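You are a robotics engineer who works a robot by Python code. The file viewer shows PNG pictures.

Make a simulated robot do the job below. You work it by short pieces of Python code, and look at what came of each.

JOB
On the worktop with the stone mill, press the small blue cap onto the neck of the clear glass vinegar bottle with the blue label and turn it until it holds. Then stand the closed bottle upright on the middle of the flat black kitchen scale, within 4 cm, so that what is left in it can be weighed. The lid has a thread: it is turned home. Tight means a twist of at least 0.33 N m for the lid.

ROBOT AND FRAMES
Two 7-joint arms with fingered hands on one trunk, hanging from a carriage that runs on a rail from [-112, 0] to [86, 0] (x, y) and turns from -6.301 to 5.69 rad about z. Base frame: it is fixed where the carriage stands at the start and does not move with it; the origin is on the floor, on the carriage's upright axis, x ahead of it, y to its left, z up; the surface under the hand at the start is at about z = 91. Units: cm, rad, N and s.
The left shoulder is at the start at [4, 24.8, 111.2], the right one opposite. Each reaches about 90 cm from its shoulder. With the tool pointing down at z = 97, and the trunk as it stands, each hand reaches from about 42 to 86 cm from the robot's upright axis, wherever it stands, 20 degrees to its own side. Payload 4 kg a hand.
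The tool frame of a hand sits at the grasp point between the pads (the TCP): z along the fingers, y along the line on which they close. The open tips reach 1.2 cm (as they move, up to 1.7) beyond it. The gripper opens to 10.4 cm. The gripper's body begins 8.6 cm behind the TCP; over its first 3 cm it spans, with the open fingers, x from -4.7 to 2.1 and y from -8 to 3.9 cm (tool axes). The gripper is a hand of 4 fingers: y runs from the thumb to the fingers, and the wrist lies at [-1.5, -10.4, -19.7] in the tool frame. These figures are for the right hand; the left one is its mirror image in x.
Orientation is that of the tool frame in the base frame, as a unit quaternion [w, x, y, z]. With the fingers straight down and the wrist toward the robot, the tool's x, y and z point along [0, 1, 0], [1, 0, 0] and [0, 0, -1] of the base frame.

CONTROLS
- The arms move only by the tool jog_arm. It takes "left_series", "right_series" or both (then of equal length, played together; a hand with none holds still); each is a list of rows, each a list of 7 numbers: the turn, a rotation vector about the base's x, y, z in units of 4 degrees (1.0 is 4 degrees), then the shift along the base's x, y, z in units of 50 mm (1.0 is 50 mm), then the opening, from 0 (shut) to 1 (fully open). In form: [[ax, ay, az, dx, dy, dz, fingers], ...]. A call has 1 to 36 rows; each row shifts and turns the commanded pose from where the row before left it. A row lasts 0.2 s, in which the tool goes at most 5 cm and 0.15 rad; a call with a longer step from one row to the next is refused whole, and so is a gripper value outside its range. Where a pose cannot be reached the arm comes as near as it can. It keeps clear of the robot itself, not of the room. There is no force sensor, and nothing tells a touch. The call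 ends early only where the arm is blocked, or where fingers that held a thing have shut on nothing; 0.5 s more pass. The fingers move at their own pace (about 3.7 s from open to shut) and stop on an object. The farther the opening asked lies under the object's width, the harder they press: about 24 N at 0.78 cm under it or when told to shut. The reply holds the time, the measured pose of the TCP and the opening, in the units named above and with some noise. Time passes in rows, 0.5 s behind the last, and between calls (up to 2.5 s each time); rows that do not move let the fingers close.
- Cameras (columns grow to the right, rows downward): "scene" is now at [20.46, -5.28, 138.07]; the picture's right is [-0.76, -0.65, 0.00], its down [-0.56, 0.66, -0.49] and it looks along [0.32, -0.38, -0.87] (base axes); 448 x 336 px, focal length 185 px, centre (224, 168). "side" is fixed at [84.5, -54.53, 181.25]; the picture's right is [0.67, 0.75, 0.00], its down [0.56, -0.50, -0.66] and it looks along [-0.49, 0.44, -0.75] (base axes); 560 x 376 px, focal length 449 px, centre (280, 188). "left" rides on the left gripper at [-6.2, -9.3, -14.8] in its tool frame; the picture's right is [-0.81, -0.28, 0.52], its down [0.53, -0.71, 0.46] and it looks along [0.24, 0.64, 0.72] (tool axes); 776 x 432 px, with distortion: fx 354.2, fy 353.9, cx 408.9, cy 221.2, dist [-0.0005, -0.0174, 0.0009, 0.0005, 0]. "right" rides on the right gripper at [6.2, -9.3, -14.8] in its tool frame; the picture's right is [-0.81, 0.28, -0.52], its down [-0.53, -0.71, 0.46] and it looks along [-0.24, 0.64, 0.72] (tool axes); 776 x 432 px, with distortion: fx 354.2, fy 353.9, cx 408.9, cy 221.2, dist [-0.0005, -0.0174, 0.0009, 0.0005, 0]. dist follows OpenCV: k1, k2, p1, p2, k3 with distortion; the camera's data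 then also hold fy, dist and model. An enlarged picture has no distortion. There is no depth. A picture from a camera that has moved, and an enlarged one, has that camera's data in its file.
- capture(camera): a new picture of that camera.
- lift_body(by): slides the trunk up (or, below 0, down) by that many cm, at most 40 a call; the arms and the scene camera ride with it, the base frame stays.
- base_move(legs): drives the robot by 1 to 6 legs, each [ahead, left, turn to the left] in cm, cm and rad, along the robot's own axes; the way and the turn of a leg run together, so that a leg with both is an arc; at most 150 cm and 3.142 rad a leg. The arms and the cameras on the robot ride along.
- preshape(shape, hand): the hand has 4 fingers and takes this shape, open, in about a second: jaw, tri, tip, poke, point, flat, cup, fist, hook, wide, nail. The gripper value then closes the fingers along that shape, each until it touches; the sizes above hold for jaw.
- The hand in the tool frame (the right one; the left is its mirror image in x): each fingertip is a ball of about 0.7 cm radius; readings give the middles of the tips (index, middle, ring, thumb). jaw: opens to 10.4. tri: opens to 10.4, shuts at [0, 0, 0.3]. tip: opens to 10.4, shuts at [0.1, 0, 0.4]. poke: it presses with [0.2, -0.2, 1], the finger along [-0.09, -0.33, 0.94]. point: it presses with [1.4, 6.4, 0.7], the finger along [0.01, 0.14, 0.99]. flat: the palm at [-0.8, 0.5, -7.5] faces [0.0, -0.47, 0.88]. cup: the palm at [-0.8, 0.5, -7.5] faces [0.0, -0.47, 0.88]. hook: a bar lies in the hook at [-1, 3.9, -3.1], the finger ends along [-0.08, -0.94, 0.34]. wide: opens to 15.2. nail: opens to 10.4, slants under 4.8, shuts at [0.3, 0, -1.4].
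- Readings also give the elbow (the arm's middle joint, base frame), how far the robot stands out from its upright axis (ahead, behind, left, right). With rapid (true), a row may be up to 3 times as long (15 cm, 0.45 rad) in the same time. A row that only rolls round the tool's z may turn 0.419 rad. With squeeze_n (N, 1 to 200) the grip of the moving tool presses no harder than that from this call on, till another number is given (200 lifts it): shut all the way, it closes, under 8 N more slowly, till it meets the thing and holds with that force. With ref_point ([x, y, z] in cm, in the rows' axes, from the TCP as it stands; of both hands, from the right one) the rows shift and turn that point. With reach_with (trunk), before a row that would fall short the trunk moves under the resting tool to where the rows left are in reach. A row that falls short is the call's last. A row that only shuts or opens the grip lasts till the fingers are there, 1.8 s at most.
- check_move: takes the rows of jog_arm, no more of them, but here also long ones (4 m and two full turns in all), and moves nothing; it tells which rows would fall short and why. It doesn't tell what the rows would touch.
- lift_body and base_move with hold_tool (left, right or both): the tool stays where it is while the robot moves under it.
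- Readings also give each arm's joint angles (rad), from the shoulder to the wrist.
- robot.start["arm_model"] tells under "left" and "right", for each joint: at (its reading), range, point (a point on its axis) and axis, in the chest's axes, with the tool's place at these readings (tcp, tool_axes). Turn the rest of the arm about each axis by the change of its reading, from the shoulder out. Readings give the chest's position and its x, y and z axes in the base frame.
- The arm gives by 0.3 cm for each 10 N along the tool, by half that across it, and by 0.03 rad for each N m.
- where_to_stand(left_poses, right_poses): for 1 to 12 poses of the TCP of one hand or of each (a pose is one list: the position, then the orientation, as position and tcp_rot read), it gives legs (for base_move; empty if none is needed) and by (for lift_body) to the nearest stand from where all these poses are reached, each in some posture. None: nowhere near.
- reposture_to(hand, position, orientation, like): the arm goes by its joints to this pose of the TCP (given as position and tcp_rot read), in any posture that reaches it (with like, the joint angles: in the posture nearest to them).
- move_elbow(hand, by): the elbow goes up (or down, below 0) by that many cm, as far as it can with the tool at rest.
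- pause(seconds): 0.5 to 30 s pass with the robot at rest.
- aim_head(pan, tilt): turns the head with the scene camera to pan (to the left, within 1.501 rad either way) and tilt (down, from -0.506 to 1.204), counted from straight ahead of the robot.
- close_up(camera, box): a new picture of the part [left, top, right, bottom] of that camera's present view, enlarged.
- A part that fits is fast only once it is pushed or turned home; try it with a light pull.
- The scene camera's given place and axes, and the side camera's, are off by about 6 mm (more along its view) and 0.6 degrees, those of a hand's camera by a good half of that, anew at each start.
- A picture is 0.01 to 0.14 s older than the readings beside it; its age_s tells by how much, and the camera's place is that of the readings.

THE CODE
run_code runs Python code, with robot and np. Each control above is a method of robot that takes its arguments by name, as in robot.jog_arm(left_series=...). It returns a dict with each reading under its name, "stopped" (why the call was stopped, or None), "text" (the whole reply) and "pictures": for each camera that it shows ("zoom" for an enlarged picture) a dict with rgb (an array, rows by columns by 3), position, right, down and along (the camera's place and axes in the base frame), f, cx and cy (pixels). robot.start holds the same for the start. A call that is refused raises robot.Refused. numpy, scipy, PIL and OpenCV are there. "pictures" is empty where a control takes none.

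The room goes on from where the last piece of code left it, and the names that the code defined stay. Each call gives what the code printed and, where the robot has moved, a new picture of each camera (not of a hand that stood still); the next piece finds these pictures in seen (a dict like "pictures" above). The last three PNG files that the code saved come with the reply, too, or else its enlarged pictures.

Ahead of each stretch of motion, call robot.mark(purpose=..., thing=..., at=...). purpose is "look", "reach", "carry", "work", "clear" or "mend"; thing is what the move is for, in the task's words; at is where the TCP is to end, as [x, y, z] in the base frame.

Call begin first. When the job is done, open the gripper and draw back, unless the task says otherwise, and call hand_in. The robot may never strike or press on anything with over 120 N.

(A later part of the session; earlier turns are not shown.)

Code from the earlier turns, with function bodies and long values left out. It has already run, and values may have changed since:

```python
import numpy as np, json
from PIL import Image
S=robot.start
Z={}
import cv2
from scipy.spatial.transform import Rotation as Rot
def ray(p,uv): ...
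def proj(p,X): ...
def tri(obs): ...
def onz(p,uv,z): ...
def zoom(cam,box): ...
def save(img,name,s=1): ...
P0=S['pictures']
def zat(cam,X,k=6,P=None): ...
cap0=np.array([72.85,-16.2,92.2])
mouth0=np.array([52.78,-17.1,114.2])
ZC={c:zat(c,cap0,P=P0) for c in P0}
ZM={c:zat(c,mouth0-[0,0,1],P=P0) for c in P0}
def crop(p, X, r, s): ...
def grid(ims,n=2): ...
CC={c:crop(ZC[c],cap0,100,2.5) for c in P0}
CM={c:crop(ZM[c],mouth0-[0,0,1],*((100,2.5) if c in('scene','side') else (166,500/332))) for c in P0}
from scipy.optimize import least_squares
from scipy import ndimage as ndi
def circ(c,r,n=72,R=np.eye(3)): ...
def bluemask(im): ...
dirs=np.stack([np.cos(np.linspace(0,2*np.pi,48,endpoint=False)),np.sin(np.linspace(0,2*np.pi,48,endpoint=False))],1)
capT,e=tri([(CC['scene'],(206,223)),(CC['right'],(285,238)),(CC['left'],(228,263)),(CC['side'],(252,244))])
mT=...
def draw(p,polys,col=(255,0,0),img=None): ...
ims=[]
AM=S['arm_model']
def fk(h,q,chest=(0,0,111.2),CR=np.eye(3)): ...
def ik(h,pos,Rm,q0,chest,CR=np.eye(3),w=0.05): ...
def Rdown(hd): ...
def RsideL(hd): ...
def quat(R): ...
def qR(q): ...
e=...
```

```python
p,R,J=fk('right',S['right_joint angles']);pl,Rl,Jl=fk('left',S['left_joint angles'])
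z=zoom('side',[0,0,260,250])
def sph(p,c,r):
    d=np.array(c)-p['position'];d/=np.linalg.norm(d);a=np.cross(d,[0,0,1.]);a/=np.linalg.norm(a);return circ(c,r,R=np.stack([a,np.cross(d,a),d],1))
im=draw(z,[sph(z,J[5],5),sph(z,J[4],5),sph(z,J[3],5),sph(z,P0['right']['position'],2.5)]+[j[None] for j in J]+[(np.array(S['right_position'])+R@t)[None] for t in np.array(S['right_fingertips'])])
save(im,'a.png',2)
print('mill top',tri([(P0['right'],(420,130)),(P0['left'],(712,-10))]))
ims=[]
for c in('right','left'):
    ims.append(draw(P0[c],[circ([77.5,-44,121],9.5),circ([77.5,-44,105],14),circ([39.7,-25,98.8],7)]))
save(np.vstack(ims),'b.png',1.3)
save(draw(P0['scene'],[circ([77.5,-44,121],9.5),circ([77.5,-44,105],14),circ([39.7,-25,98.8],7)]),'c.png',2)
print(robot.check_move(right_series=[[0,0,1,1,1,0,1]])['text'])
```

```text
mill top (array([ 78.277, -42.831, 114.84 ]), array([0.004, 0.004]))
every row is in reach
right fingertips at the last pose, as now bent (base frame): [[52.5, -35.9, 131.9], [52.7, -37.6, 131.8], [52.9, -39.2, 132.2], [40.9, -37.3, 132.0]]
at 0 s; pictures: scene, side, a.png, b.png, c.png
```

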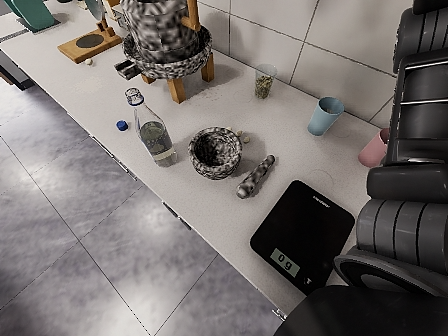

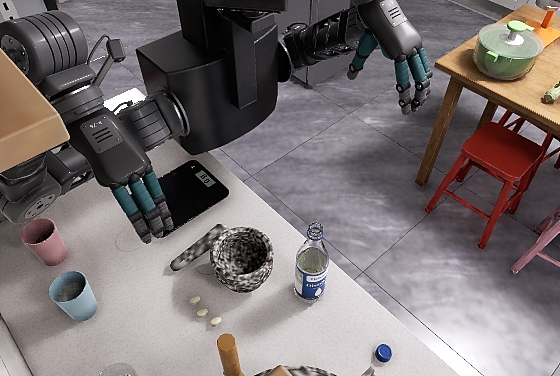

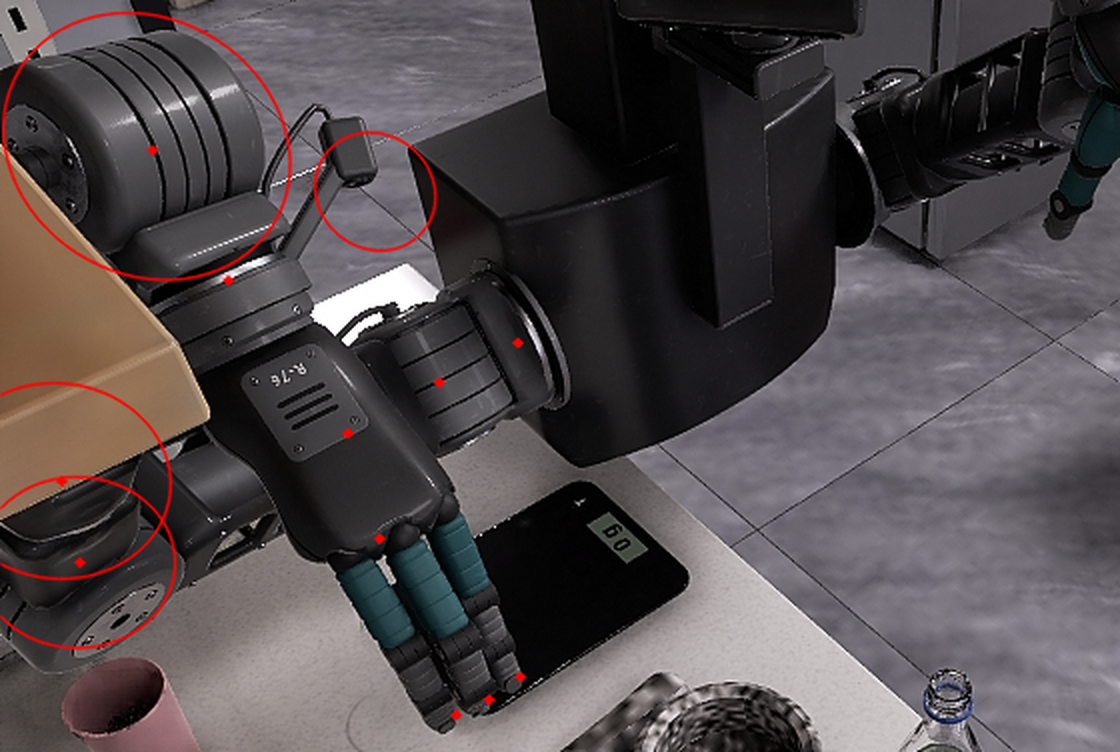

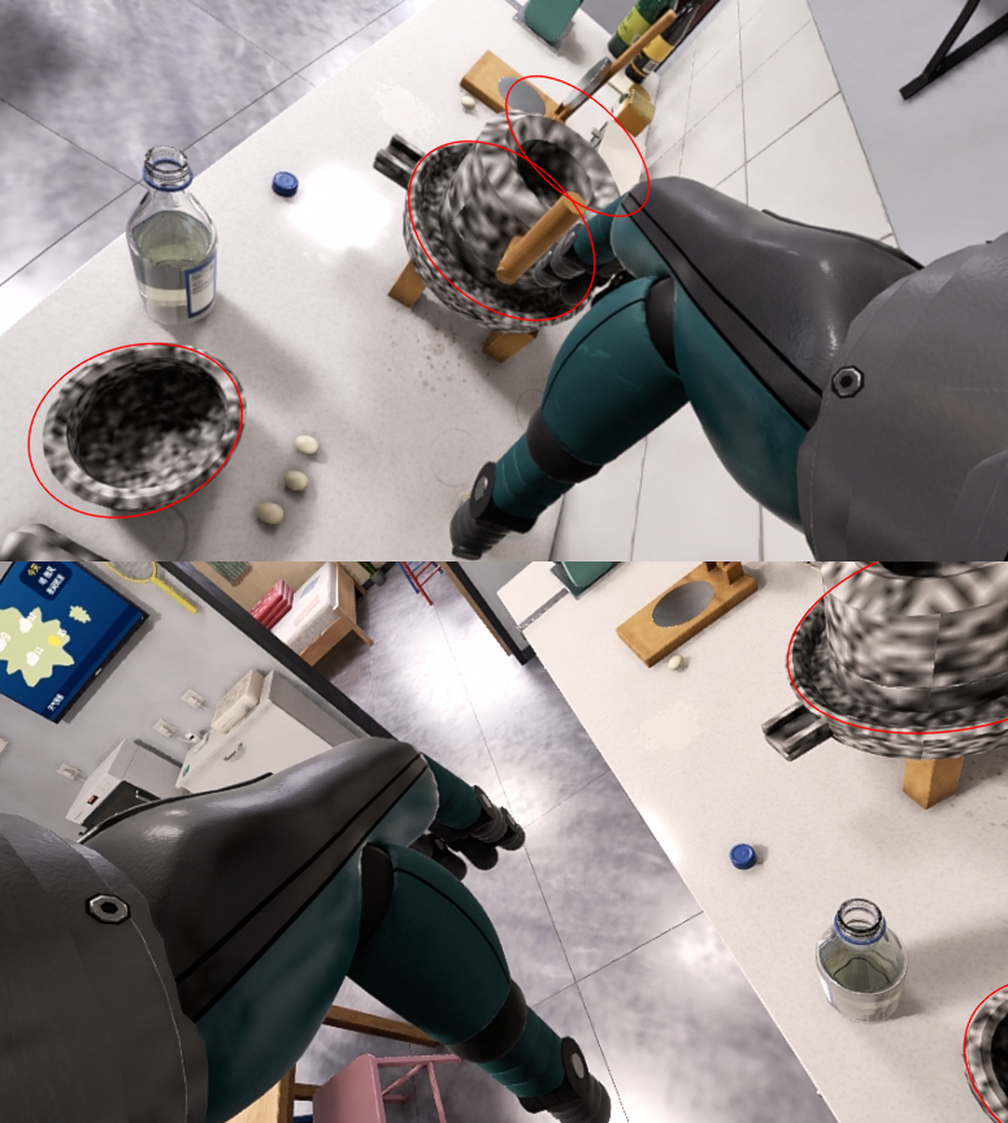

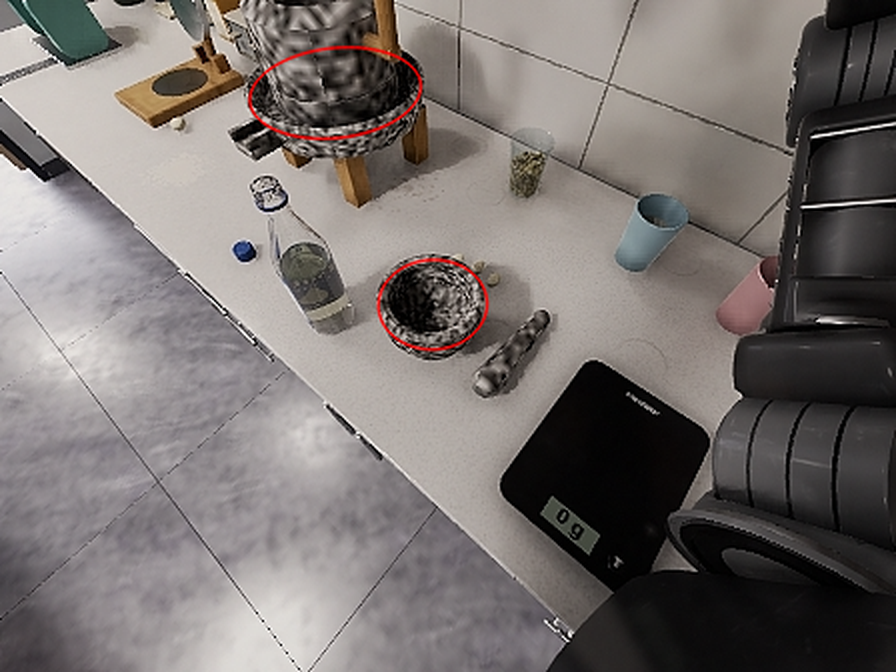

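```python
from scipy.interpolate import PchipInterpolator
from scipy.spatial.transform import Slerp
CMD={'left':[np.array([50.9,-2.43,136.38]),Rdown(0),1.0],'right':[np.array([41.85,-41.85,132.2]),Rdown(0),1.0]}
def path(h,wps,n,ts=None,ease=.7):
    st=CMD[h];W=[st]+[list(w) for w in wps]
    P=np.array([w[0] for w in W],float);Rs=Rot.from_matrix([w[1] for w in W]);G=[w[2] for w in W]
    if ts is None:
        d=[max(np.linalg.norm(P[i+1]-P[i])/5,(Rs[i+1]*Rs[i].inv()).magnitude()/.15,1e-3) for i in range(len(P)-1)]
        ts=np.cumsum(d)/sum(d)
    ts=np.r_[0,ts];ts[-1]=1
    u=np.linspace(0,1,n+1);s=np.clip((1-ease)*u+ease*(3*u**2-2*u**3),0,1)
    return list(zip(PchipInterpolator(ts,P)(s),Slerp(ts,Rs)(s).as_matrix(),np.interp(s,ts,G)))
def rows(T):
    out=[]
    for a,b in zip(T[:-1],T[1:]):
        w=np.degrees(Rot.from_matrix(b[1]@a[1].T).as_rotvec())/4
        out.append([float(v) for v in np.r_[w,(b[0]-a[0])/5,np.clip(b[2],0,1)]])
    return out
LOG=[]
def show(r,hs=('left','right')):
    print('t',r['time'],'stopped',r['stopped'],'chest',r.get('chest position'))
    for h in hs:
        R=qR(r[h+'_tcp_rot'])
        print(h,r[h+'_position'],'err',(np.array(r[h+'_position'])-CMD[h][0]).round(2),'rot err deg',np.degrees(Rot.from_matrix(R@CMD[h][1].T).as_rotvec()).round(2),'w',r[h+'_grip_width'],'elbow',r[h+'_elbow'])
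        print('   q',r[h+'_joint angles'],'tips',r[h+'_fingertips'])
def go(T,check=False,**kw):
    a={h+'_series':rows(t) for h,t in T.items()}
    if check:
        print(robot.check_move(**a)['text']);return
    r=robot.jog_arm(**a,**kw);LOG.append(r)
    for h,t in T.items():CMD[h]=[np.array(t[-1][0]),np.array(t[-1][1]),float(t[-1][2])]
    if r['stopped']:print(r['text'])
    show(r);return r
def sim(h,T,q,chest,CR=np.eye(3),every=2):
    for i,t in enumerate(T):
        q,e=ik(h,t[0],t[1],np.array(q),chest,CR);J=fk(h,q,chest,CR)[2]
        if i%every==0 or i==len(T)-1:print(i,t[0].round(1),round(e,2),q.round(2),'el',J[3].round(0),'wr',J[5].round(0))
    return q
T1={'right':path('right',[([64,-16.5,123],Rdown(35),.6)],16),'left':path('left',[([42.5,-2,106],RsideL(-80),1)],16)}
go(T1,check=True)
qr=sim('right',T1['right'],S['right_joint angles'],(0,0,111.2),every=4);ql=sim('left',T1['left'],S['left_joint angles'],(0,0,111.2),every=4)
c=robot.capture(camera='right');print(c.keys(),c['text']);print([robot.capture(camera='right')['pictures']['right']['position'] for i in range(4)])
print('wall',onz(P0['scene'],(290,83),91),onz(P0['scene'],(368,121),91))
z1=zat('left',[77,-25.5,104],P=P0);z2=zat('right',[77,-25.5,104],P=P0);save(np.vstack([z1['rgb'],z2['rgb']]),'a.png')
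```

```text
every row is in reach
left fingertips at the last pose, as now bent (base frame): [[48.3, -1.3, 106.6], [48.4, -1.4, 104.9], [48.4, -1.0, 103.2], [36.8, -3.3, 106.0]]
right fingertips at the last pose, as now bent (base frame): [[68.4, -12.7, 122.7], [69.4, -14.0, 122.6], [70.4, -15.4, 123.0], [59.1, -19.9, 122.8]]
0 [ 41.8 -41.8 132.2] 0.0 [ 2.26  1.15 -1.19  1.56  1.58 -1.99  0.41] el [ 15. -53. 122.] wr [ 31. -43. 152.]
4 [ 45.9 -37.2 130.5] 0.0 [ 2.19  1.08 -1.21  1.56  1.62 -1.88  0.4 ] el [ 18. -52. 122.] wr [ 36. -40. 150.]
8 [ 52.9 -29.2 127.6] 0.0 [ 2.08  0.91 -1.23  1.47  1.63 -1.71  0.32] el [ 23. -49. 123.] wr [ 43. -34. 147.]
12 [ 59.9 -21.2 124.7] 0.0 [ 1.99  0.69 -1.26  1.28  1.63 -1.57  0.16] el [ 28. -43. 123.] wr [ 51. -27. 144.]
16 [ 64.  -16.5 123. ] 0.0 [ 1.95  0.53 -1.27  1.09  1.64 -1.51  0.02] el [ 31. -39. 123.] wr [ 56. -24. 143.]
0 [ 50.9  -2.4 136.4] 0.0 [ 2.19 -0.02 -1.01  0.92  1.19 -1.99  0.85] el [ 29.  22. 131.] wr [ 40.  -1. 156.]
4 [ 49.4  -2.4 130.8] 0.0 [ 1.92  0.2  -0.89  1.43  1.22 -1.91  1.24] el [ 34.  29. 124.] wr [ 38.   4. 149.]
8 [ 46.7  -2.2 121.2] 0.0 [ 1.44  0.47 -0.74  2.06  1.09 -1.6   1.69] el [ 34.  38. 110.] wr [ 35.  12. 134.]
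12 [ 44.   -2.1 111.6] 0.0 [ 0.81  0.65 -0.67  2.45  0.62 -1.11  2.  ] el [25. 43. 94.] wr [ 31.  16. 116.]
16 [ 42.5  -2.  106. ] 0.19 [ 0.07  0.21 -0.41  2.49  0.44 -0.87  1.51] el [ 9. 30. 79.] wr [ 29.  16. 104.]
dict_keys(['stopped', 'text', 'taken', 'pictures']) taken
[array([ 32.49, -35.65, 147.2 ]), array([ 32.49, -35.65, 147.2 ]), array([ 32.49, -35.65, 147.2 ]), array([ 32.49, -35.65, 147.2 ])]
wall [ 42.833 -72.306  91.   ] [ 12.043 -71.76   91.   ]
at 0 s; pictures: scene, side, a.png
```

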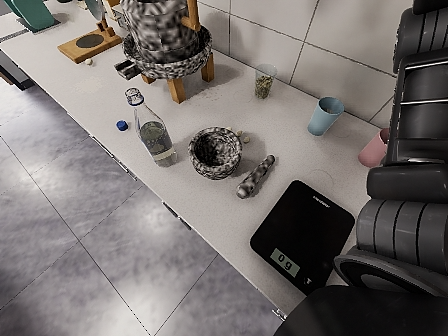

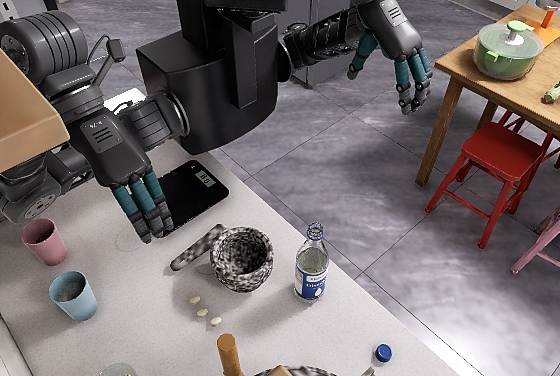

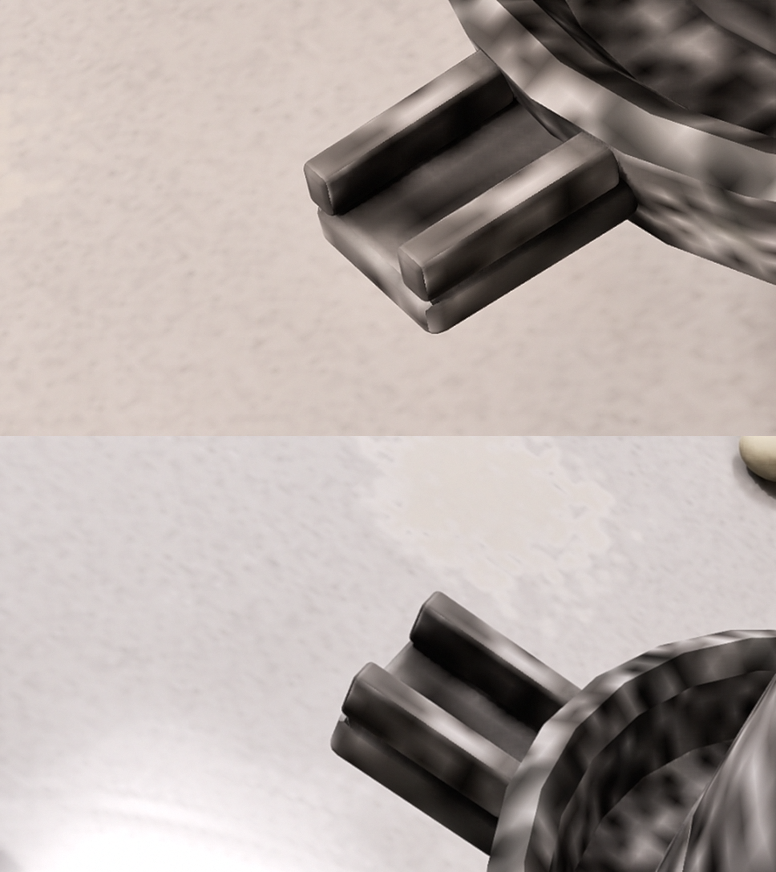

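```python
ZS={'left':z1,'right':z2}
print('spout corners',tri([(z1,(424,268)),(z2,(353,262))]),tri([(z1,(436,333)),(z2,(332,313))]),tri([(z1,(305,163)),(z2,(438,156))]))
robot.mark(purpose='reach',thing='small blue cap',at=[72.9,-16.2,92.8])
r=robot.preshape(shape='tri',hand='right');LOG.append(r);show(r)
T1={'right':path('right',[([64,-16.5,123],Rdown(35),.6)],12),'left':path('left',[([44.5,1,120],Slerp([0,1],Rot.from_matrix([Rdown(0),RsideL(-80)]))(.5).as_matrix(),1)],12)}
r=go(T1)
```

```text
spout corners (array([ 75.384, -25.438, 103.615]), array([0.036, 0.036])) (array([ 75.274, -25.377, 101.365]), array([0.147, 0.147])) (array([ 79.958, -25.279, 104.177]), array([0.099, 0.099]))
t 0.9 stopped None chest [0.09, 0.13, 111.2]
left [50.89, -2.39, 136.34] err [-0.01  0.04 -0.04] rot err deg [0. 0. 0.] w 10.38 elbow [29.82, 20.89, 130.65]
   q [2.168, -0.035, -0.962, 0.916, 1.127, -2.011, 0.836] tips [[-0.69, 5.81, 0.35], [1.14, 5.86, 0.39], [2.85, 5.99, -0.01], [-0.02, -5.89, 0.14]]
right [41.91, -41.82, 132.14] err [ 0.06  0.03 -0.06] rot err deg [0. 0. 0.] w 10.22 elbow [15.92, -53.52, 121.53]
   q [2.208, 1.145, -1.124, 1.557, 1.56, -2.011, 0.41] tips [[0.86, 5.82, 0.27], [-0.85, 5.93, 0.35], [-2.48, -0.65, -5.08], [0.0, -5.93, 0.24]]
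t 4.0 stopped None chest [-0.01, -0.01, 111.25]
left [44.53, 0.93, 119.93] err [ 0.03 -0.07 -0.07] rot err deg [-0.2   0.08 -0.06] w 10.38 elbow [29.45, 45.12, 114.26]
   q [1.609, 0.745, -0.935, 2.183, 1.274, -1.384, 1.782] tips [[-0.69, 5.81, 0.35], [1.14, 5.86, 0.39], [2.85, 5.99, -0.01], [-0.02, -5.89, 0.14]]
right [63.97, -16.53, 123.1] err [-0.03 -0.03  0.1 ] rot err deg [ 0.    0.26 -0.03] w 5.88 elbow [31.3, -38.3, 122.38]
   q [1.925, 0.515, -1.208, 1.075, 1.597, -1.543, 0.019] tips [[0.91, 3.87, 0.35], [-0.93, 3.6, 0.32], [-2.52, -0.69, -5.58], [0.01, -3.61, 0.3]]
at 4 s; pictures: scene, right, left, side
```

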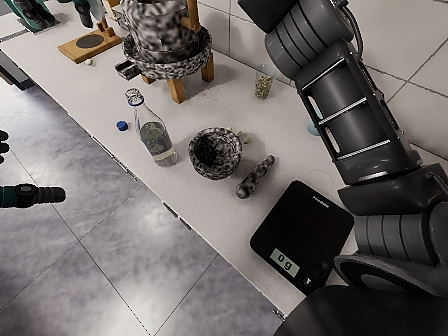

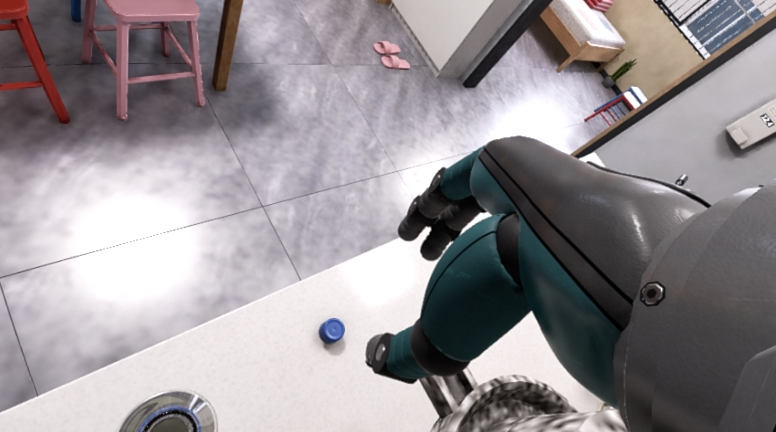

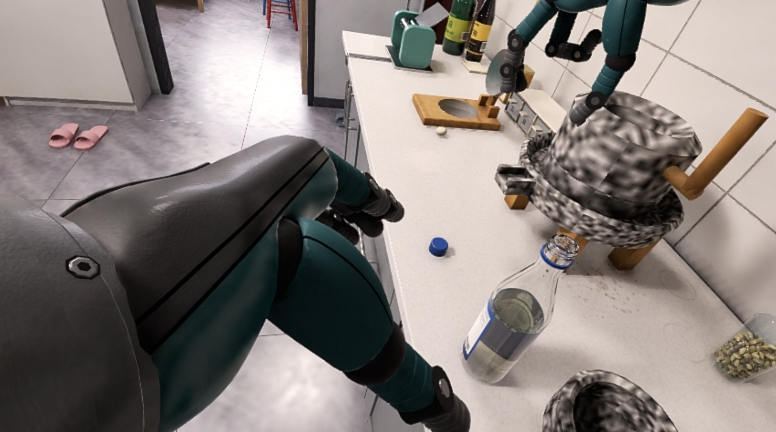

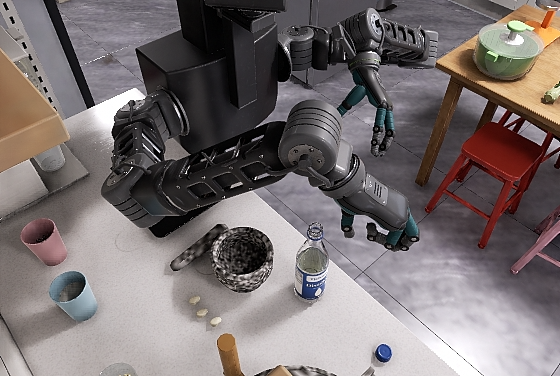

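```python
VIEW=[]  # (camera, stop id, thing, picture)
for c in P0: VIEW+= [(c,0,'cap',ZC[c]),(c,0,'ring',ZM[c])]
new=[('right',1,'cap',zat('right',cap0,P=seen)),('left',1,'cap',zat('left',cap0,P=seen)),('left',1,'ring',zat('left',mT-[0,0,1],P=seen))]
VIEW+=new
def ringmask(im):
    im=cv2.GaussianBlur(im,(0,0),.8).astype(float);m=(im[...,2]-im[...,0]>16+.08*im[...,0])&(im[...,2]-im[...,1]>9)
    m=ndi.binary_opening(m,iterations=1)
    l,n=ndi.label(m);s=ndi.sum(m,l,range(1,n+1));return np.isin(l,1+np.where(s>25)[0])
def getmask(v,X=None):
    p=v[3]
    if v[2]=='cap': return bluemask(p['rgb'])
    X=mT-[0,0,1.9] if X is None else X
    m=ringmask(p['rgb']);k=np.zeros(m.shape,np.uint8);cv2.fillConvexPoly(k,proj(p,sph(p,X,2.5)).astype(np.int32),1);return m&(k>0)
ims=[]
for v in VIEW:
    if v[2]=='ring' or v[1]==1:
        m=getmask(v);im=v[3]['rgb'].copy();im[m^ndi.binary_erosion(m)]=(255,0,0)
        cy,cx=np.argwhere(m).mean(0).astype(int);ims.append(np.array(Image.fromarray(im).crop((cx-170,cy-190,cx+170,cy+150))))
ims.append(ims[0]*0)
save(grid(ims,4),'a.png')
save(zoom('side',[0,0,200,230])['rgb'],'b.png',2)
```

```text
at 4 s; pictures: a.png, b.png
```

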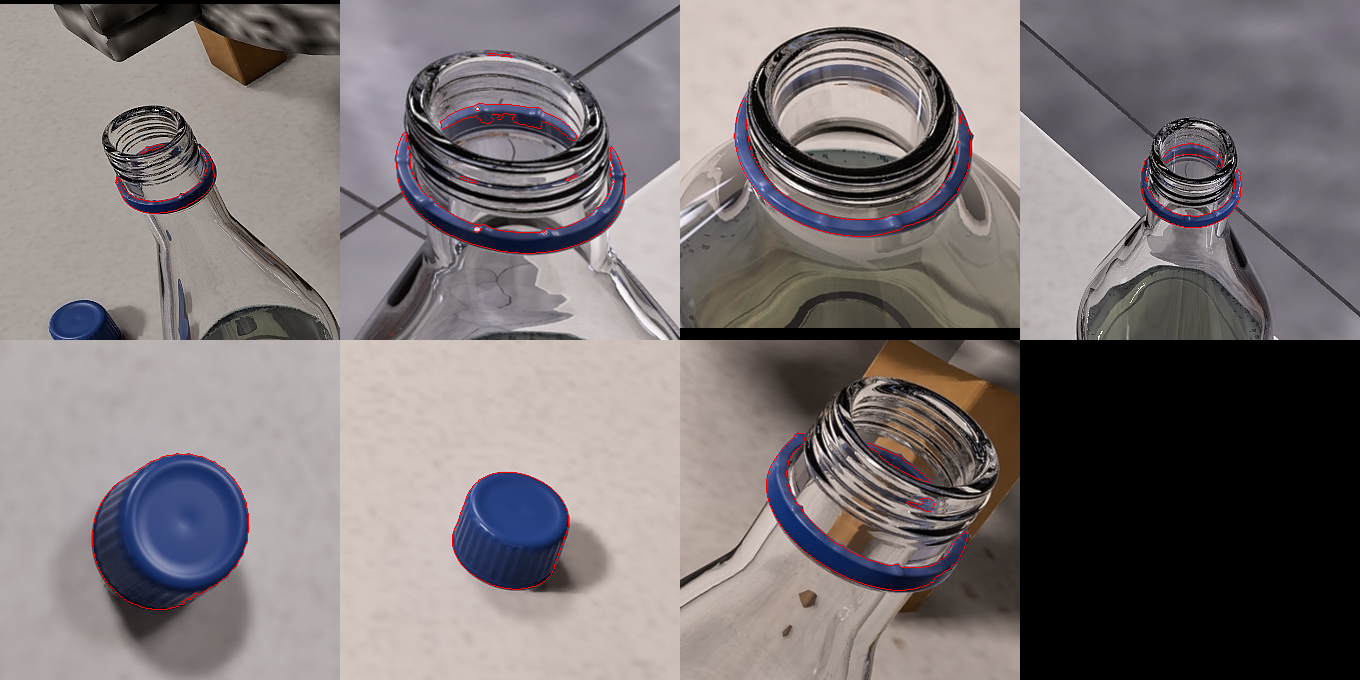

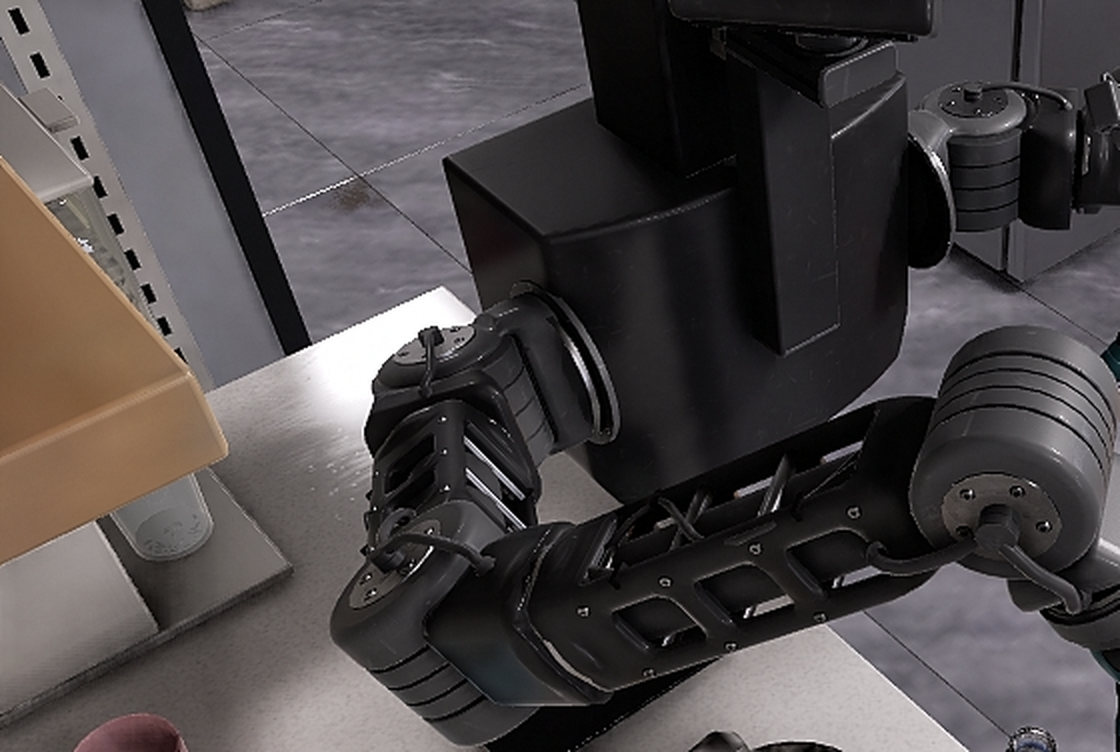

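```python
P1=dict(seen)
r=robot.lift_body(by=23,hold_tool='both');LOG.append(r);show(r)
if not r['stopped']:
    r=robot.base_move(legs=[[8,0,0]]);LOG.append(r)
    for h in CMD:CMD[h][0]=CMD[h][0]+[8,0,0]
    show(r);print(r['robot x, y, heading'],r['chest axes'])
```

```text
t 7.9 stopped None chest [0.0, 0.01, 134.25]
left [44.58, 0.89, 119.76] err [ 0.08 -0.11 -0.24] rot err deg [-0.13  0.15 -0.09] w 10.38 elbow [24.63, 48.65, 126.13]
   q [1.155, 0.916, -1.225, 2.405, 0.67, -1.063, 1.909] tips [[-0.69, 5.81, 0.35], [1.14, 5.86, 0.39], [2.85, 5.99, -0.01], [-0.02, -5.89, 0.14]]
right [63.96, -16.62, 123.18] err [-0.04 -0.12  0.18] rot err deg [ 0.    0.26 -0.03] w 6.31 elbow [29.7, -44.92, 134.43]
   q [1.553, 0.763, -1.314, 1.527, 1.45, -1.178, 0.159] tips [[0.91, 3.87, 0.35], [-0.86, 3.76, 0.4], [-2.55, -0.77, -5.45], [0.05, -3.88, 0.3]]
t 9.2 stopped None chest [8.13, 0.0, 134.11]
left [52.7, 0.96, 119.92] err [ 0.2  -0.04 -0.08] rot err deg [-0.2   0.08 -0.06] w 10.38 elbow [32.77, 48.56, 126.13]
   q [1.157, 0.916, -1.223, 2.405, 0.672, -1.065, 1.909] tips [[-0.69, 5.81, 0.35], [1.14, 5.86, 0.39], [2.85, 5.99, -0.01], [-0.02, -5.89, 0.14]]
right [72.19, -16.5, 123.07] err [0.19 0.   0.07] rot err deg [0.   0.26 0.13] w 6.31 elbow [37.78, -45.08, 134.56]
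   q [1.553, 0.763, -1.312, 1.527, 1.45, -1.18, 0.159] tips [[0.91, 3.87, 0.35], [-0.86, 3.76, 0.4], [-2.55, -0.77, -5.45], [0.05, -3.88, 0.3]]
[8.1, 0.14, 0.002] [[1.0, 0.0019, 0.0004], [-0.0019, 1.0, 0.0], [-0.0004, 0.0, 1.0]]
at 9 s; pictures: scene, right, left, side
```

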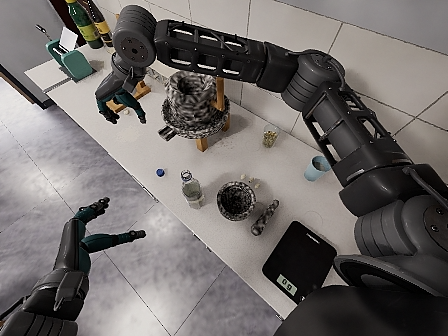

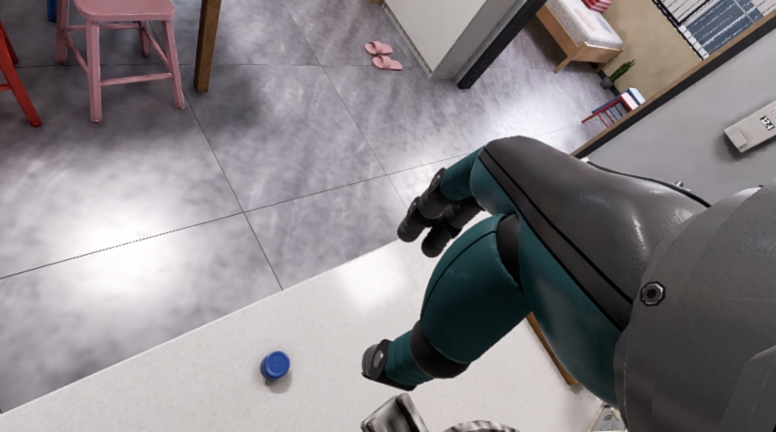

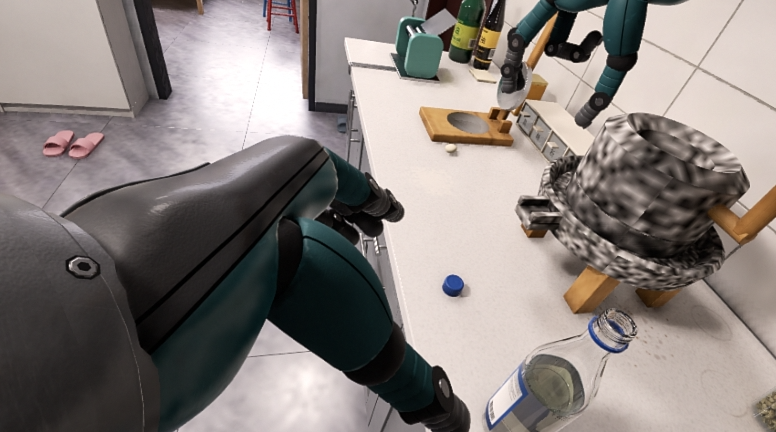

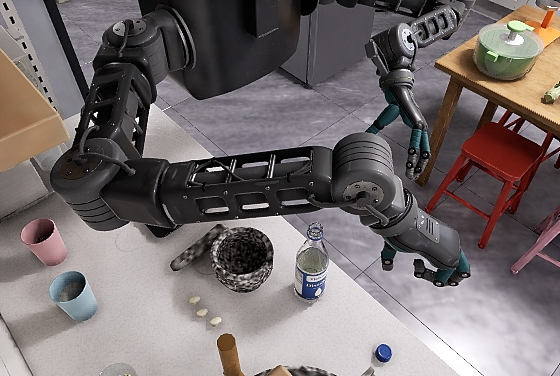

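```python
for h in CMD:CMD[h][0]=CMD[h][0]+[.15,0,0]
P2=dict(seen)
def ony(p,uv,y):
    o,d=ray(p,uv);return o+d*(y-o[1])/d[1]
print('tile top',ony(P2['scene'],(400,73),-72),ony(P0['right'],(655,95),-72),'bracket',ony(P2['scene'],(440,10),-72),ony(P0['right'],(697,72),-72))
print('top edge at y=-49',[ony(P2['scene'],(u,0),-49).round(0) for u in (200,260,320,380,440)])
for z in(150,155,160,165):X=onz(P2['side'],(69,137),z);print(X,proj(P2['scene'],X))
for c in('right','left','scene'):VIEW.append((c,2,'cap',zat(c,cap0,P=seen)))
for c in('left','scene'):VIEW.append((c,2,'ring',zat(c,mT-[0,0,1],P=seen)))
def adj(p,e,n=None):
    A=np.stack([p['right'],p['down'],p['along']],1);q=dict(p);q['position']=p['position']+A@e[:3]
    A=A@Rot.from_rotvec(e[3:]).as_matrix()
    if n is not None:q['position']=q['position']+n[:3];A=Rot.from_rotvec(n[3:]).as_matrix()@A
    q['right'],q['down'],q['along']=A.T;return q
def pj(p,X):
    X=X-p['position'];w=X@p['along'];return np.stack([p['cx']+p['f']*(X@p['right'])/w,p['cy']+p['f']*(X@p['down'])/w],1)
def capm(c,r,h,R=np.eye(3)):
    u=R[:,2];return np.vstack([circ(c,r-.12,R=R),circ(c-.12*u,r,R=R),circ(c-h*u,r,R=R)])
def ringm(c,r,h): return np.vstack([circ(c,r-.03),circ(c-[0,0,.04],r),circ(c-[0,0,h],r)])
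def capmask(p,X):
    im=p['rgb'].copy();k=np.zeros(im.shape[:2],np.uint8);cv2.fillConvexPoly(k,proj(p,sph(p,X,2.8)).astype(np.int32),1);im[k==0]=0;return bluemask(im)
def obs(v):
    p=v[3];m=capmask(p,cap0) if v[2]=='cap' else getmask(v);pts=np.argwhere(m)[:,::-1]+.5;D=dirs
    if v[2]=='ring':
        a=proj(p,[mT-[0,0,2],mT-[0,0,3]]);d=a[1]-a[0];d/=np.linalg.norm(d);D=dirs[dirs@d>-.02]
    return D,(pts@D.T).max(0)-(0.3 if v[2]=='ring' else 0)
cams=['scene','side','left','right']
def bundle(VIEW):
    O=[obs(v) for v in VIEW];keys=sorted({v[:2] for v in VIEW})
    def res(x):
        out=[];E=x[10:34].reshape(4,6);N=x[34:].reshape(-1,6)
        for v,(D,s) in zip(VIEW,O):
            p=adj(v[3],E[cams.index(v[0])],N[keys.index(v[:2])])
            M=capm(x[:3],x[3],x[4]) if v[2]=='cap' else ringm(x[5:8],x[8],x[9])
            sc=p['f']/np.linalg.norm(M[0]-p['position'])
            out.append(((pj(p,M)@D.T).max(0)-s)/(2.0+.03*sc))
        for i in range(4):out.append(E[i]/(np.array([.35,.35,.55,.006,.006,.006])*(1 if i<2 else .58)))
        out.append((N/np.array([.07]*3+[.0015]*3)).ravel())
        return np.concatenate(out)
    x0=np.r_[capT,1.545,1.75,mT-[0,0,1.75],1.55,.3,np.zeros(24+6*len(keys))]
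    r=least_squares(res,x0,x_scale='jac',loss='soft_l1');sd=np.sqrt(np.diag(np.linalg.inv(r.jac.T@r.jac)))
    print('cap',r.x[:5],sd[:5]);print('ring',r.x[5:10],sd[5:10]);print(r.x[10:34].reshape(4,6));print('noise',np.abs(r.x[34:].reshape(-1,6)).max(0),'cost',r.cost)
    return r.x[:5],r.x[5:10],dict(zip(cams,r.x[10:34].reshape(4,6)))
CAP,RING,E=bundle(VIEW)
print(tri([(adj(CM[c],E[c]),uv) for c,uv in [('scene',(171,157)),('right',(781-499,213)),('left',(233,743-499)),('side',(733-499,702-499))]]))
```

```text
tile top [ 22.758 -72.    130.281] [ 96.947 -72.    135.484] bracket [ 25.066 -72.    143.525] [ 95.317 -72.    141.69 ]
top edge at y=-49 [array([ 74., -49., 141.]), array([ 56., -49., 144.]), array([ 43., -49., 147.]), array([ 34., -49., 149.]), array([ 27., -49., 150.])]
[ 44.659 -47.963 150.   ] [[316.276 -22.909]]
[ 51.034 -49.014 155.   ] [[295.676 -78.603]]
[ 57.408 -50.065 160.   ] [[ 272.17  -142.153]]
[ 63.783 -51.115 165.   ] [[ 245.097 -215.349]]
cap [ 72.776 -16.008  92.841   1.538   1.763] [0.247 0.159 0.266 0.011 0.04 ]
ring [ 52.687 -16.95  113.372   1.528   0.875] [0.181 0.134 1.02  0.012 1.012]
[[ 0.223  0.156  0.314 -0.002  0.     0.003]
 [ 0.187  0.007  0.56   0.002  0.002  0.003]
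 [ 0.144 -0.122 -0.188  0.002 -0.003 -0.001]
 [-0.059 -0.135 -0.718 -0.    -0.001  0.   ]]
noise [0.044 0.038 0.033 0.002 0.    0.   ] cost 18.187708743843864
(array([ 52.657, -16.976, 114.389]), array([0.05 , 0.035, 0.013, 0.017]))
at 9 s; pictures: 040_zoom.png, 041_zoom.png, 042_zoom.png
```

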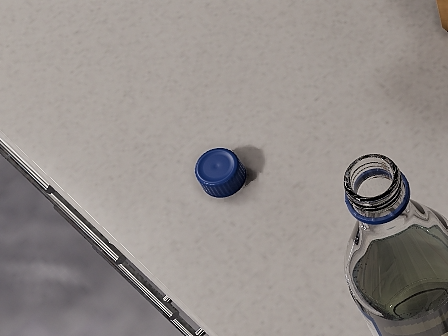

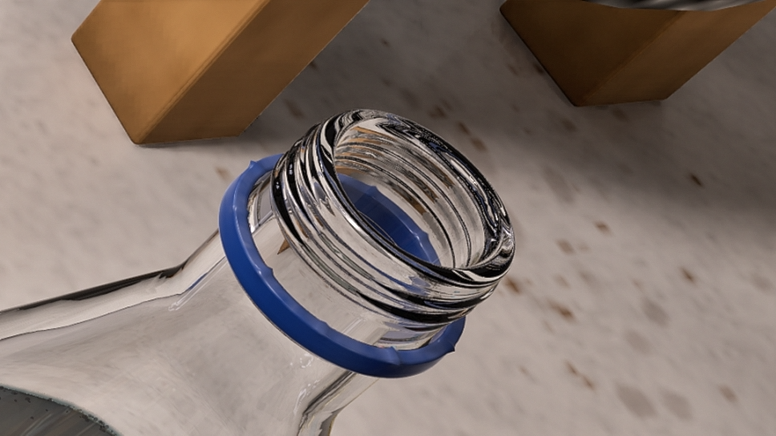

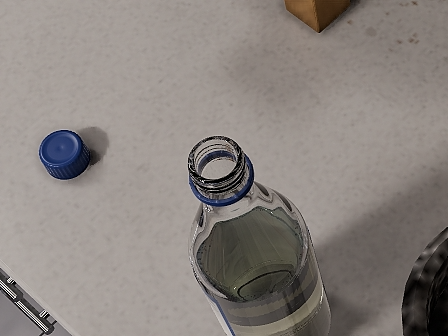

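```python
chest=np.array([8.13,0,134.2]);mT=np.array([52.68,-16.96,114.39])
def segd(a,b,p):
    t=np.clip((p-a)@(b-a)/((b-a)@(b-a)),0,1);return np.linalg.norm(a+t*(b-a)-p)
for hd in(25,30,35,40):
  q=np.array(r['right_joint angles']);out=[]
  for z in np.linspace(123,92.4,13):
    Rm=Rdown(hd);X=np.array([72.8,-16,z]);q,e=ik('right',X,Rm,q,chest);J=fk('right',q,chest)[2]
    cam=X+Rm@[6.2,-9.3,-14.8];camb=cam-3*Rm@[-.24,.64,.72]
    out.append([min(segd(J[4],J[5],mT),segd(J[4],J[5],mT-[0,0,3])),segd(J[4],J[5],np.array([62.7,-44,124.6])),np.linalg.norm((camb-mT)[:2]),segd(J[5],J[6]+.6*(J[6]-J[5]),np.array([75.3,-25.4,104])),np.linalg.norm(J[5,:2]-[77,-43.5])])
  print(hd,'forearm-mouth, forearm-handle, camera back-axis, wrist-spout, wrist-mill axis',np.min(out,0),'spout in tool',Rm.T@(np.array([75.3,-25.4,102])-X),'elbow',J[3])
RL=RsideL(-80);gL=np.array([mT[0],mT[1],101.6])+.3*RL[:,2]
T2={'right':path('right',[([72.8,-16.0,100],Rdown(35),.6)],12),'left':path('left',[(gL-7.5*RL[:,2],RL,1)],12)}
go(T2,check=True);ql=sim('left',T2['left'],r['left_joint angles'],chest,every=3)
```

```text
25 forearm-mouth, forearm-handle, camera back-axis, wrist-spout, wrist-mill axis [11.2   14.748  7.455  8.854 25.331] spout in tool [-9.576 -1.707 -9.6  ] elbow [ 37.281 -42.185 122.878]
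30 forearm-mouth, forearm-handle, camera back-axis, wrist-spout, wrist-mill axis [11.963 14.268  7.072  8.392 24.414] spout in tool [-9.391 -2.535 -9.6  ] elbow [ 37.225 -42.194 122.768]
35 forearm-mouth, forearm-handle, camera back-axis, wrist-spout, wrist-mill axis [12.712 13.782  6.963  7.928 23.509] spout in tool [-9.134 -3.344 -9.6  ] elbow [ 37.195 -42.102 122.565]
40 forearm-mouth, forearm-handle, camera back-axis, wrist-spout, wrist-mill axis [13.427 13.302  7.141  7.467 22.623] spout in tool [-8.808 -4.127 -9.6  ] elbow [ 37.187 -41.901 122.255]
every row is in reach
left fingertips at the last pose, as now bent (base frame): [[57.2, -9.2, 102.0], [57.3, -9.3, 100.3], [57.3, -8.9, 98.6], [45.6, -11.1, 101.5]]
right fingertips at the last pose, as now bent (base frame): [[75.5, -13.0, 99.8], [76.4, -14.5, 99.8], [73.7, -18.4, 105.7], [69.6, -18.2, 99.9]]
0 [ 52.6   1.  120. ] 0.0 [ 1.16  0.92 -1.22  2.41  0.67 -1.07  1.91] el [ 33.  49. 126.] wr [ 40.  15. 133.]
3 [ 52.4  -1.  116.6] 0.0 [ 0.98  0.9  -1.25  2.39  0.41 -0.93  2.05] el [ 31.  48. 123.] wr [ 40.  14. 127.]
6 [ 52.   -4.4 110.8] 0.0 [ 0.63  0.8  -1.21  2.27 -0.07 -0.68  2.3 ] el [ 28.  46. 115.] wr [ 39.  13. 117.]
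9 [ 51.7  -7.9 105. ] 0.0 [ 0.21  0.57 -1.    2.03 -0.56 -0.36  2.52] el [ 20.  40. 106.] wr [ 38.  10. 106.]
12 [ 51.4  -9.9 101.6] 0.0 [-0.07  0.29 -0.74  1.84 -0.78 -0.04  2.52] el [ 12.  32. 102.] wr [ 38.   8. 100.]
at 9 s; pictures: scene, side
```

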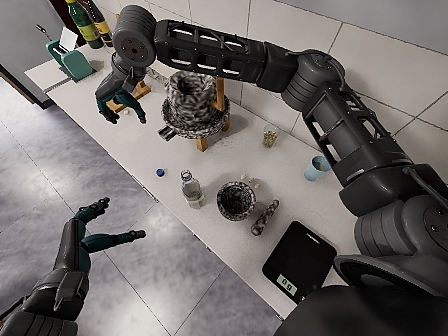

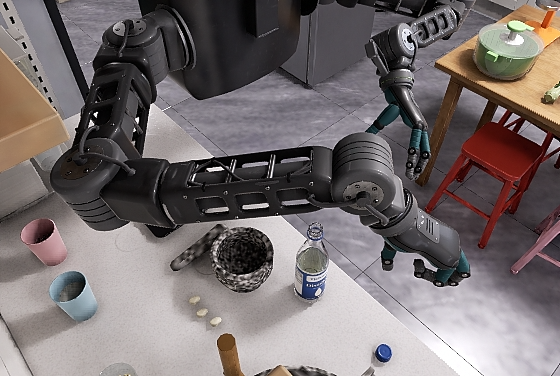

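```python
RL=RsideL(-60);gL=np.array([mT[0],mT[1],101.6])+.4*RL[:,2]
T2={'right':path('right',[([72.8,-16.0,98],Rdown(33),.6)],14),'left':path('left',[(gL-7.5*RL[:,2],RL,1)],14)}
go(T2,check=True);ql=sim('left',T2['left'],r['left_joint angles'],chest,every=7)
tips=np.array(r['left_fingertips'])
cl=min(np.linalg.norm(((t[0]+tips@t[1].T)-mT)[:,:2],axis=1).min() for t in T2['left']);print('left tips to bottle axis',cl)
assert cl>6
robot.mark(purpose='reach',thing='small blue cap',at=[72.8,-16.0,92.5])
r=go(T2)
```

```text
left hand would fall short: row 14 (row 14: joint 7 at its end (1 is at the shoulder); short by 0.3 cm and 0.017 rad; another posture of the arm reaches the last pose; with reach_with the robot looks for a place from which the rows are in reach)
left fingertips at the last pose, as now bent (base frame): [[54.3, -8.2, 102.1], [54.4, -8.2, 100.4], [54.3, -7.8, 98.7], [44.1, -13.9, 101.5]]
right fingertips at the last pose, as now bent (base frame): [[75.6, -13.1, 97.8], [76.5, -14.7, 97.8], [73.6, -18.4, 103.7], [69.5, -18.1, 97.9]]
0 [ 52.6   1.  120. ] 0.0 [ 1.16  0.92 -1.22  2.41  0.67 -1.07  1.91] el [ 33.  49. 126.] wr [ 40.  15. 133.]
7 [ 50.9  -4.9 110.8] 0.0 [ 0.62  0.73 -1.31  2.32 -0.34 -0.96  2.46] el [ 28.  44. 113.] wr [ 35.  10. 116.]
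14 [ 49.1 -10.8 101.6] 0.57 [-0.3   0.08 -0.76  1.88 -1.57 -0.34  2.98] el [  5.  25. 102.] wr [ 30.   1. 101.]
left tips to bottle axis 8.906099033808236
t 12.7 stopped None chest [8.13, -0.01, 134.12]
left [49.19, -10.73, 101.67] err [0.06 0.08 0.07] rot err deg [ 0.71  0.25 -0.5 ] w 10.38 elbow [5.89, 26.73, 102.55]
   q [-0.257, 0.124, -0.794, 1.874, -1.559, -0.384, 3.016] tips [[-0.69, 5.81, 0.35], [1.14, 5.86, 0.39], [2.85, 5.99, -0.01], [-0.02, -5.89, 0.14]]
right [72.79, -15.87, 98.24] err [-0.01  0.13  0.24] rot err deg [-0.14  0.47 -0.13] w 6.31 elbow [37.02, -43.59, 124.82]
   q [1.206, 0.702, -1.468, 1.417, 1.19, -0.766, 0.213] tips [[0.91, 3.87, 0.35], [-0.86, 3.76, 0.4], [-2.55, -0.77, -5.45], [0.05, -3.88, 0.3]]
at 13 s; pictures: scene, right, left, side
```

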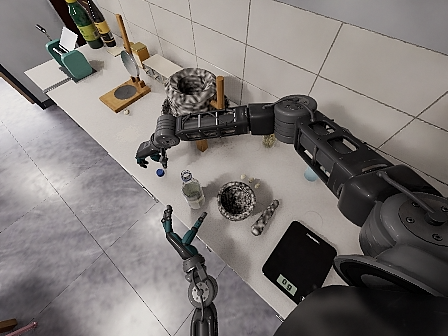

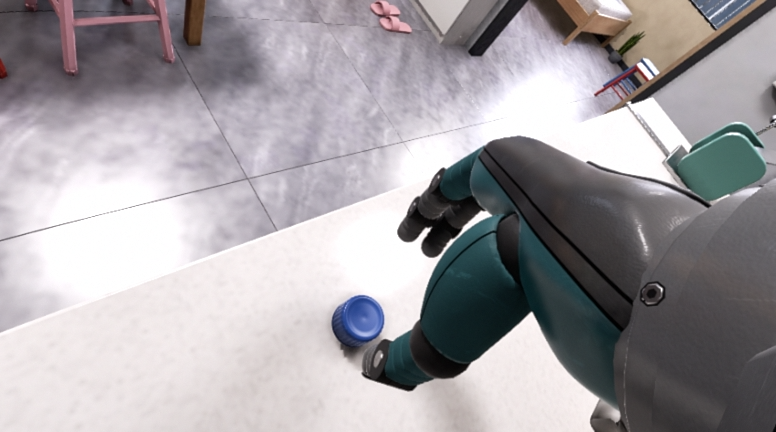

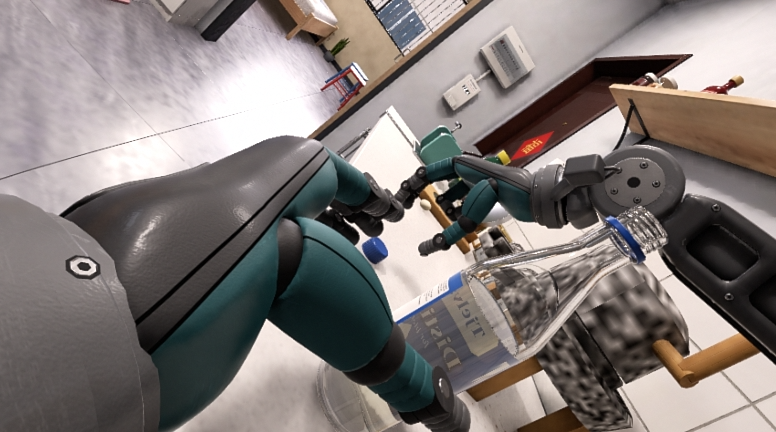

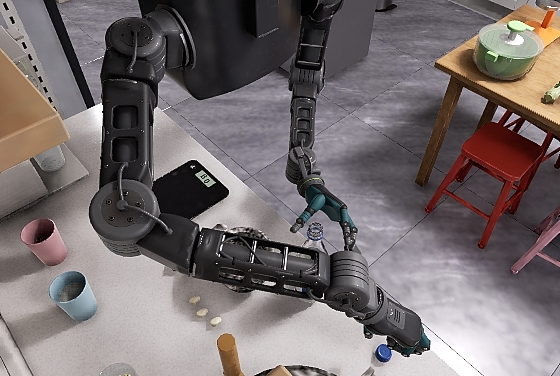

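```python
P3=dict(seen);r3=r
zc=zat('right',cap0,k=4,P=seen);VIEW.append(('right',3,'cap',zc))
zl=zat('left',mT-[0,0,1],k=4,P=seen);VIEW.append(('left',3,'ring',zl))
def ringm(c,r,h): return np.vstack([circ(c,r-.03),circ(c-[0,0,.04],r),circ(c-[0,0,.3+1e-4*h],r)])
_b=bundle
def bundle(VIEW,PT=[]):
    O=[obs(v) for v in VIEW];keys=sorted({v[:2] for v in VIEW}|{v[:2] for v in PT})
    def res(x):
        out=[];E=x[10:34].reshape(4,6);N=x[34:].reshape(-1,6)
        for v,(D,s) in zip(VIEW,O):
            p=adj(v[3],E[cams.index(v[0])],N[keys.index(v[:2])])
            M=capm(x[:3],x[3],x[4]) if v[2]=='cap' else ringm(x[5:8],x[8],0)
            sc=p['f']/np.linalg.norm(M[0]-p['position'])
            out.append(((pj(p,M)@D.T).max(0)-s)/(2.0+.03*sc))
        for c,k,X,pic,uv in PT:
            p=adj(pic,E[cams.index(c)],N[keys.index((c,k))]);sc=p['f']/np.linalg.norm(X-p['position']);out.append((pj(p,X[None])[0]-uv)/(.12*sc))
        for i in range(4):out.append(E[i]/(np.array([.35,.35,.55,.006,.006,.006])*(1 if i<2 else .58)))
        out.append((N/np.array([.07]*3+[.0015]*3)).ravel());out.append([x[9]-.3])
        return np.concatenate(out)
    x0=np.r_[capT,1.545,1.75,mT-[0,0,1.6],1.55,.3,np.zeros(24+6*len(keys))]
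    r=least_squares(res,x0,x_scale='jac',loss='soft_l1');sd=np.sqrt(np.diag(np.linalg.inv(r.jac.T@r.jac)))
    print('cap',r.x[:5],sd[:5]);print('ring',r.x[5:10],sd[5:10]);print(r.x[10:34].reshape(4,6));print('noise',np.abs(r.x[34:].reshape(-1,6)).max(0),'cost',r.cost)
    return r.x[:5],r.x[5:10],dict(zip(cams,r.x[10:34].reshape(4,6)))
CAP,RING,E=bundle(VIEW)
def tipsW(r,h): return np.array(r[h+'_position'])+np.array(r[h+'_fingertips'])@qR(r[h+'_tcp_rot']).T
tw=tipsW(r,'right');ZT={}
for c,k,n in(('right',2.2,'a'),('left',4,'b'),('side',5,'c')):
    ZT[c]=zat(c,[72.8,-16,97.5],k=k,P=seen);p=adj(ZT[c],E[c])
    save(draw(p,[sph(p,t,.7) for t in tw]+[circ(CAP[:3],CAP[3])]),n+'.png',1.6)
```

```text
cap [ 72.758 -15.974  92.839   1.54    1.755] [0.201 0.126 0.186 0.01  0.038]
ring [ 52.682 -16.911 112.817   1.535   0.3  ] [0.165 0.093 0.132 0.01  1.   ]
[[ 0.186  0.168  0.273 -0.002  0.001  0.003]
 [ 0.208  0.008  0.595  0.003  0.002  0.003]
 [ 0.112 -0.121 -0.161  0.002 -0.003 -0.001]
 [-0.021 -0.187 -0.789 -0.    -0.001  0.   ]]
noise [0.049 0.042 0.045 0.002 0.    0.   ] cost 22.8681954548332
at 13 s; pictures: a.png, b.png, c.png
```

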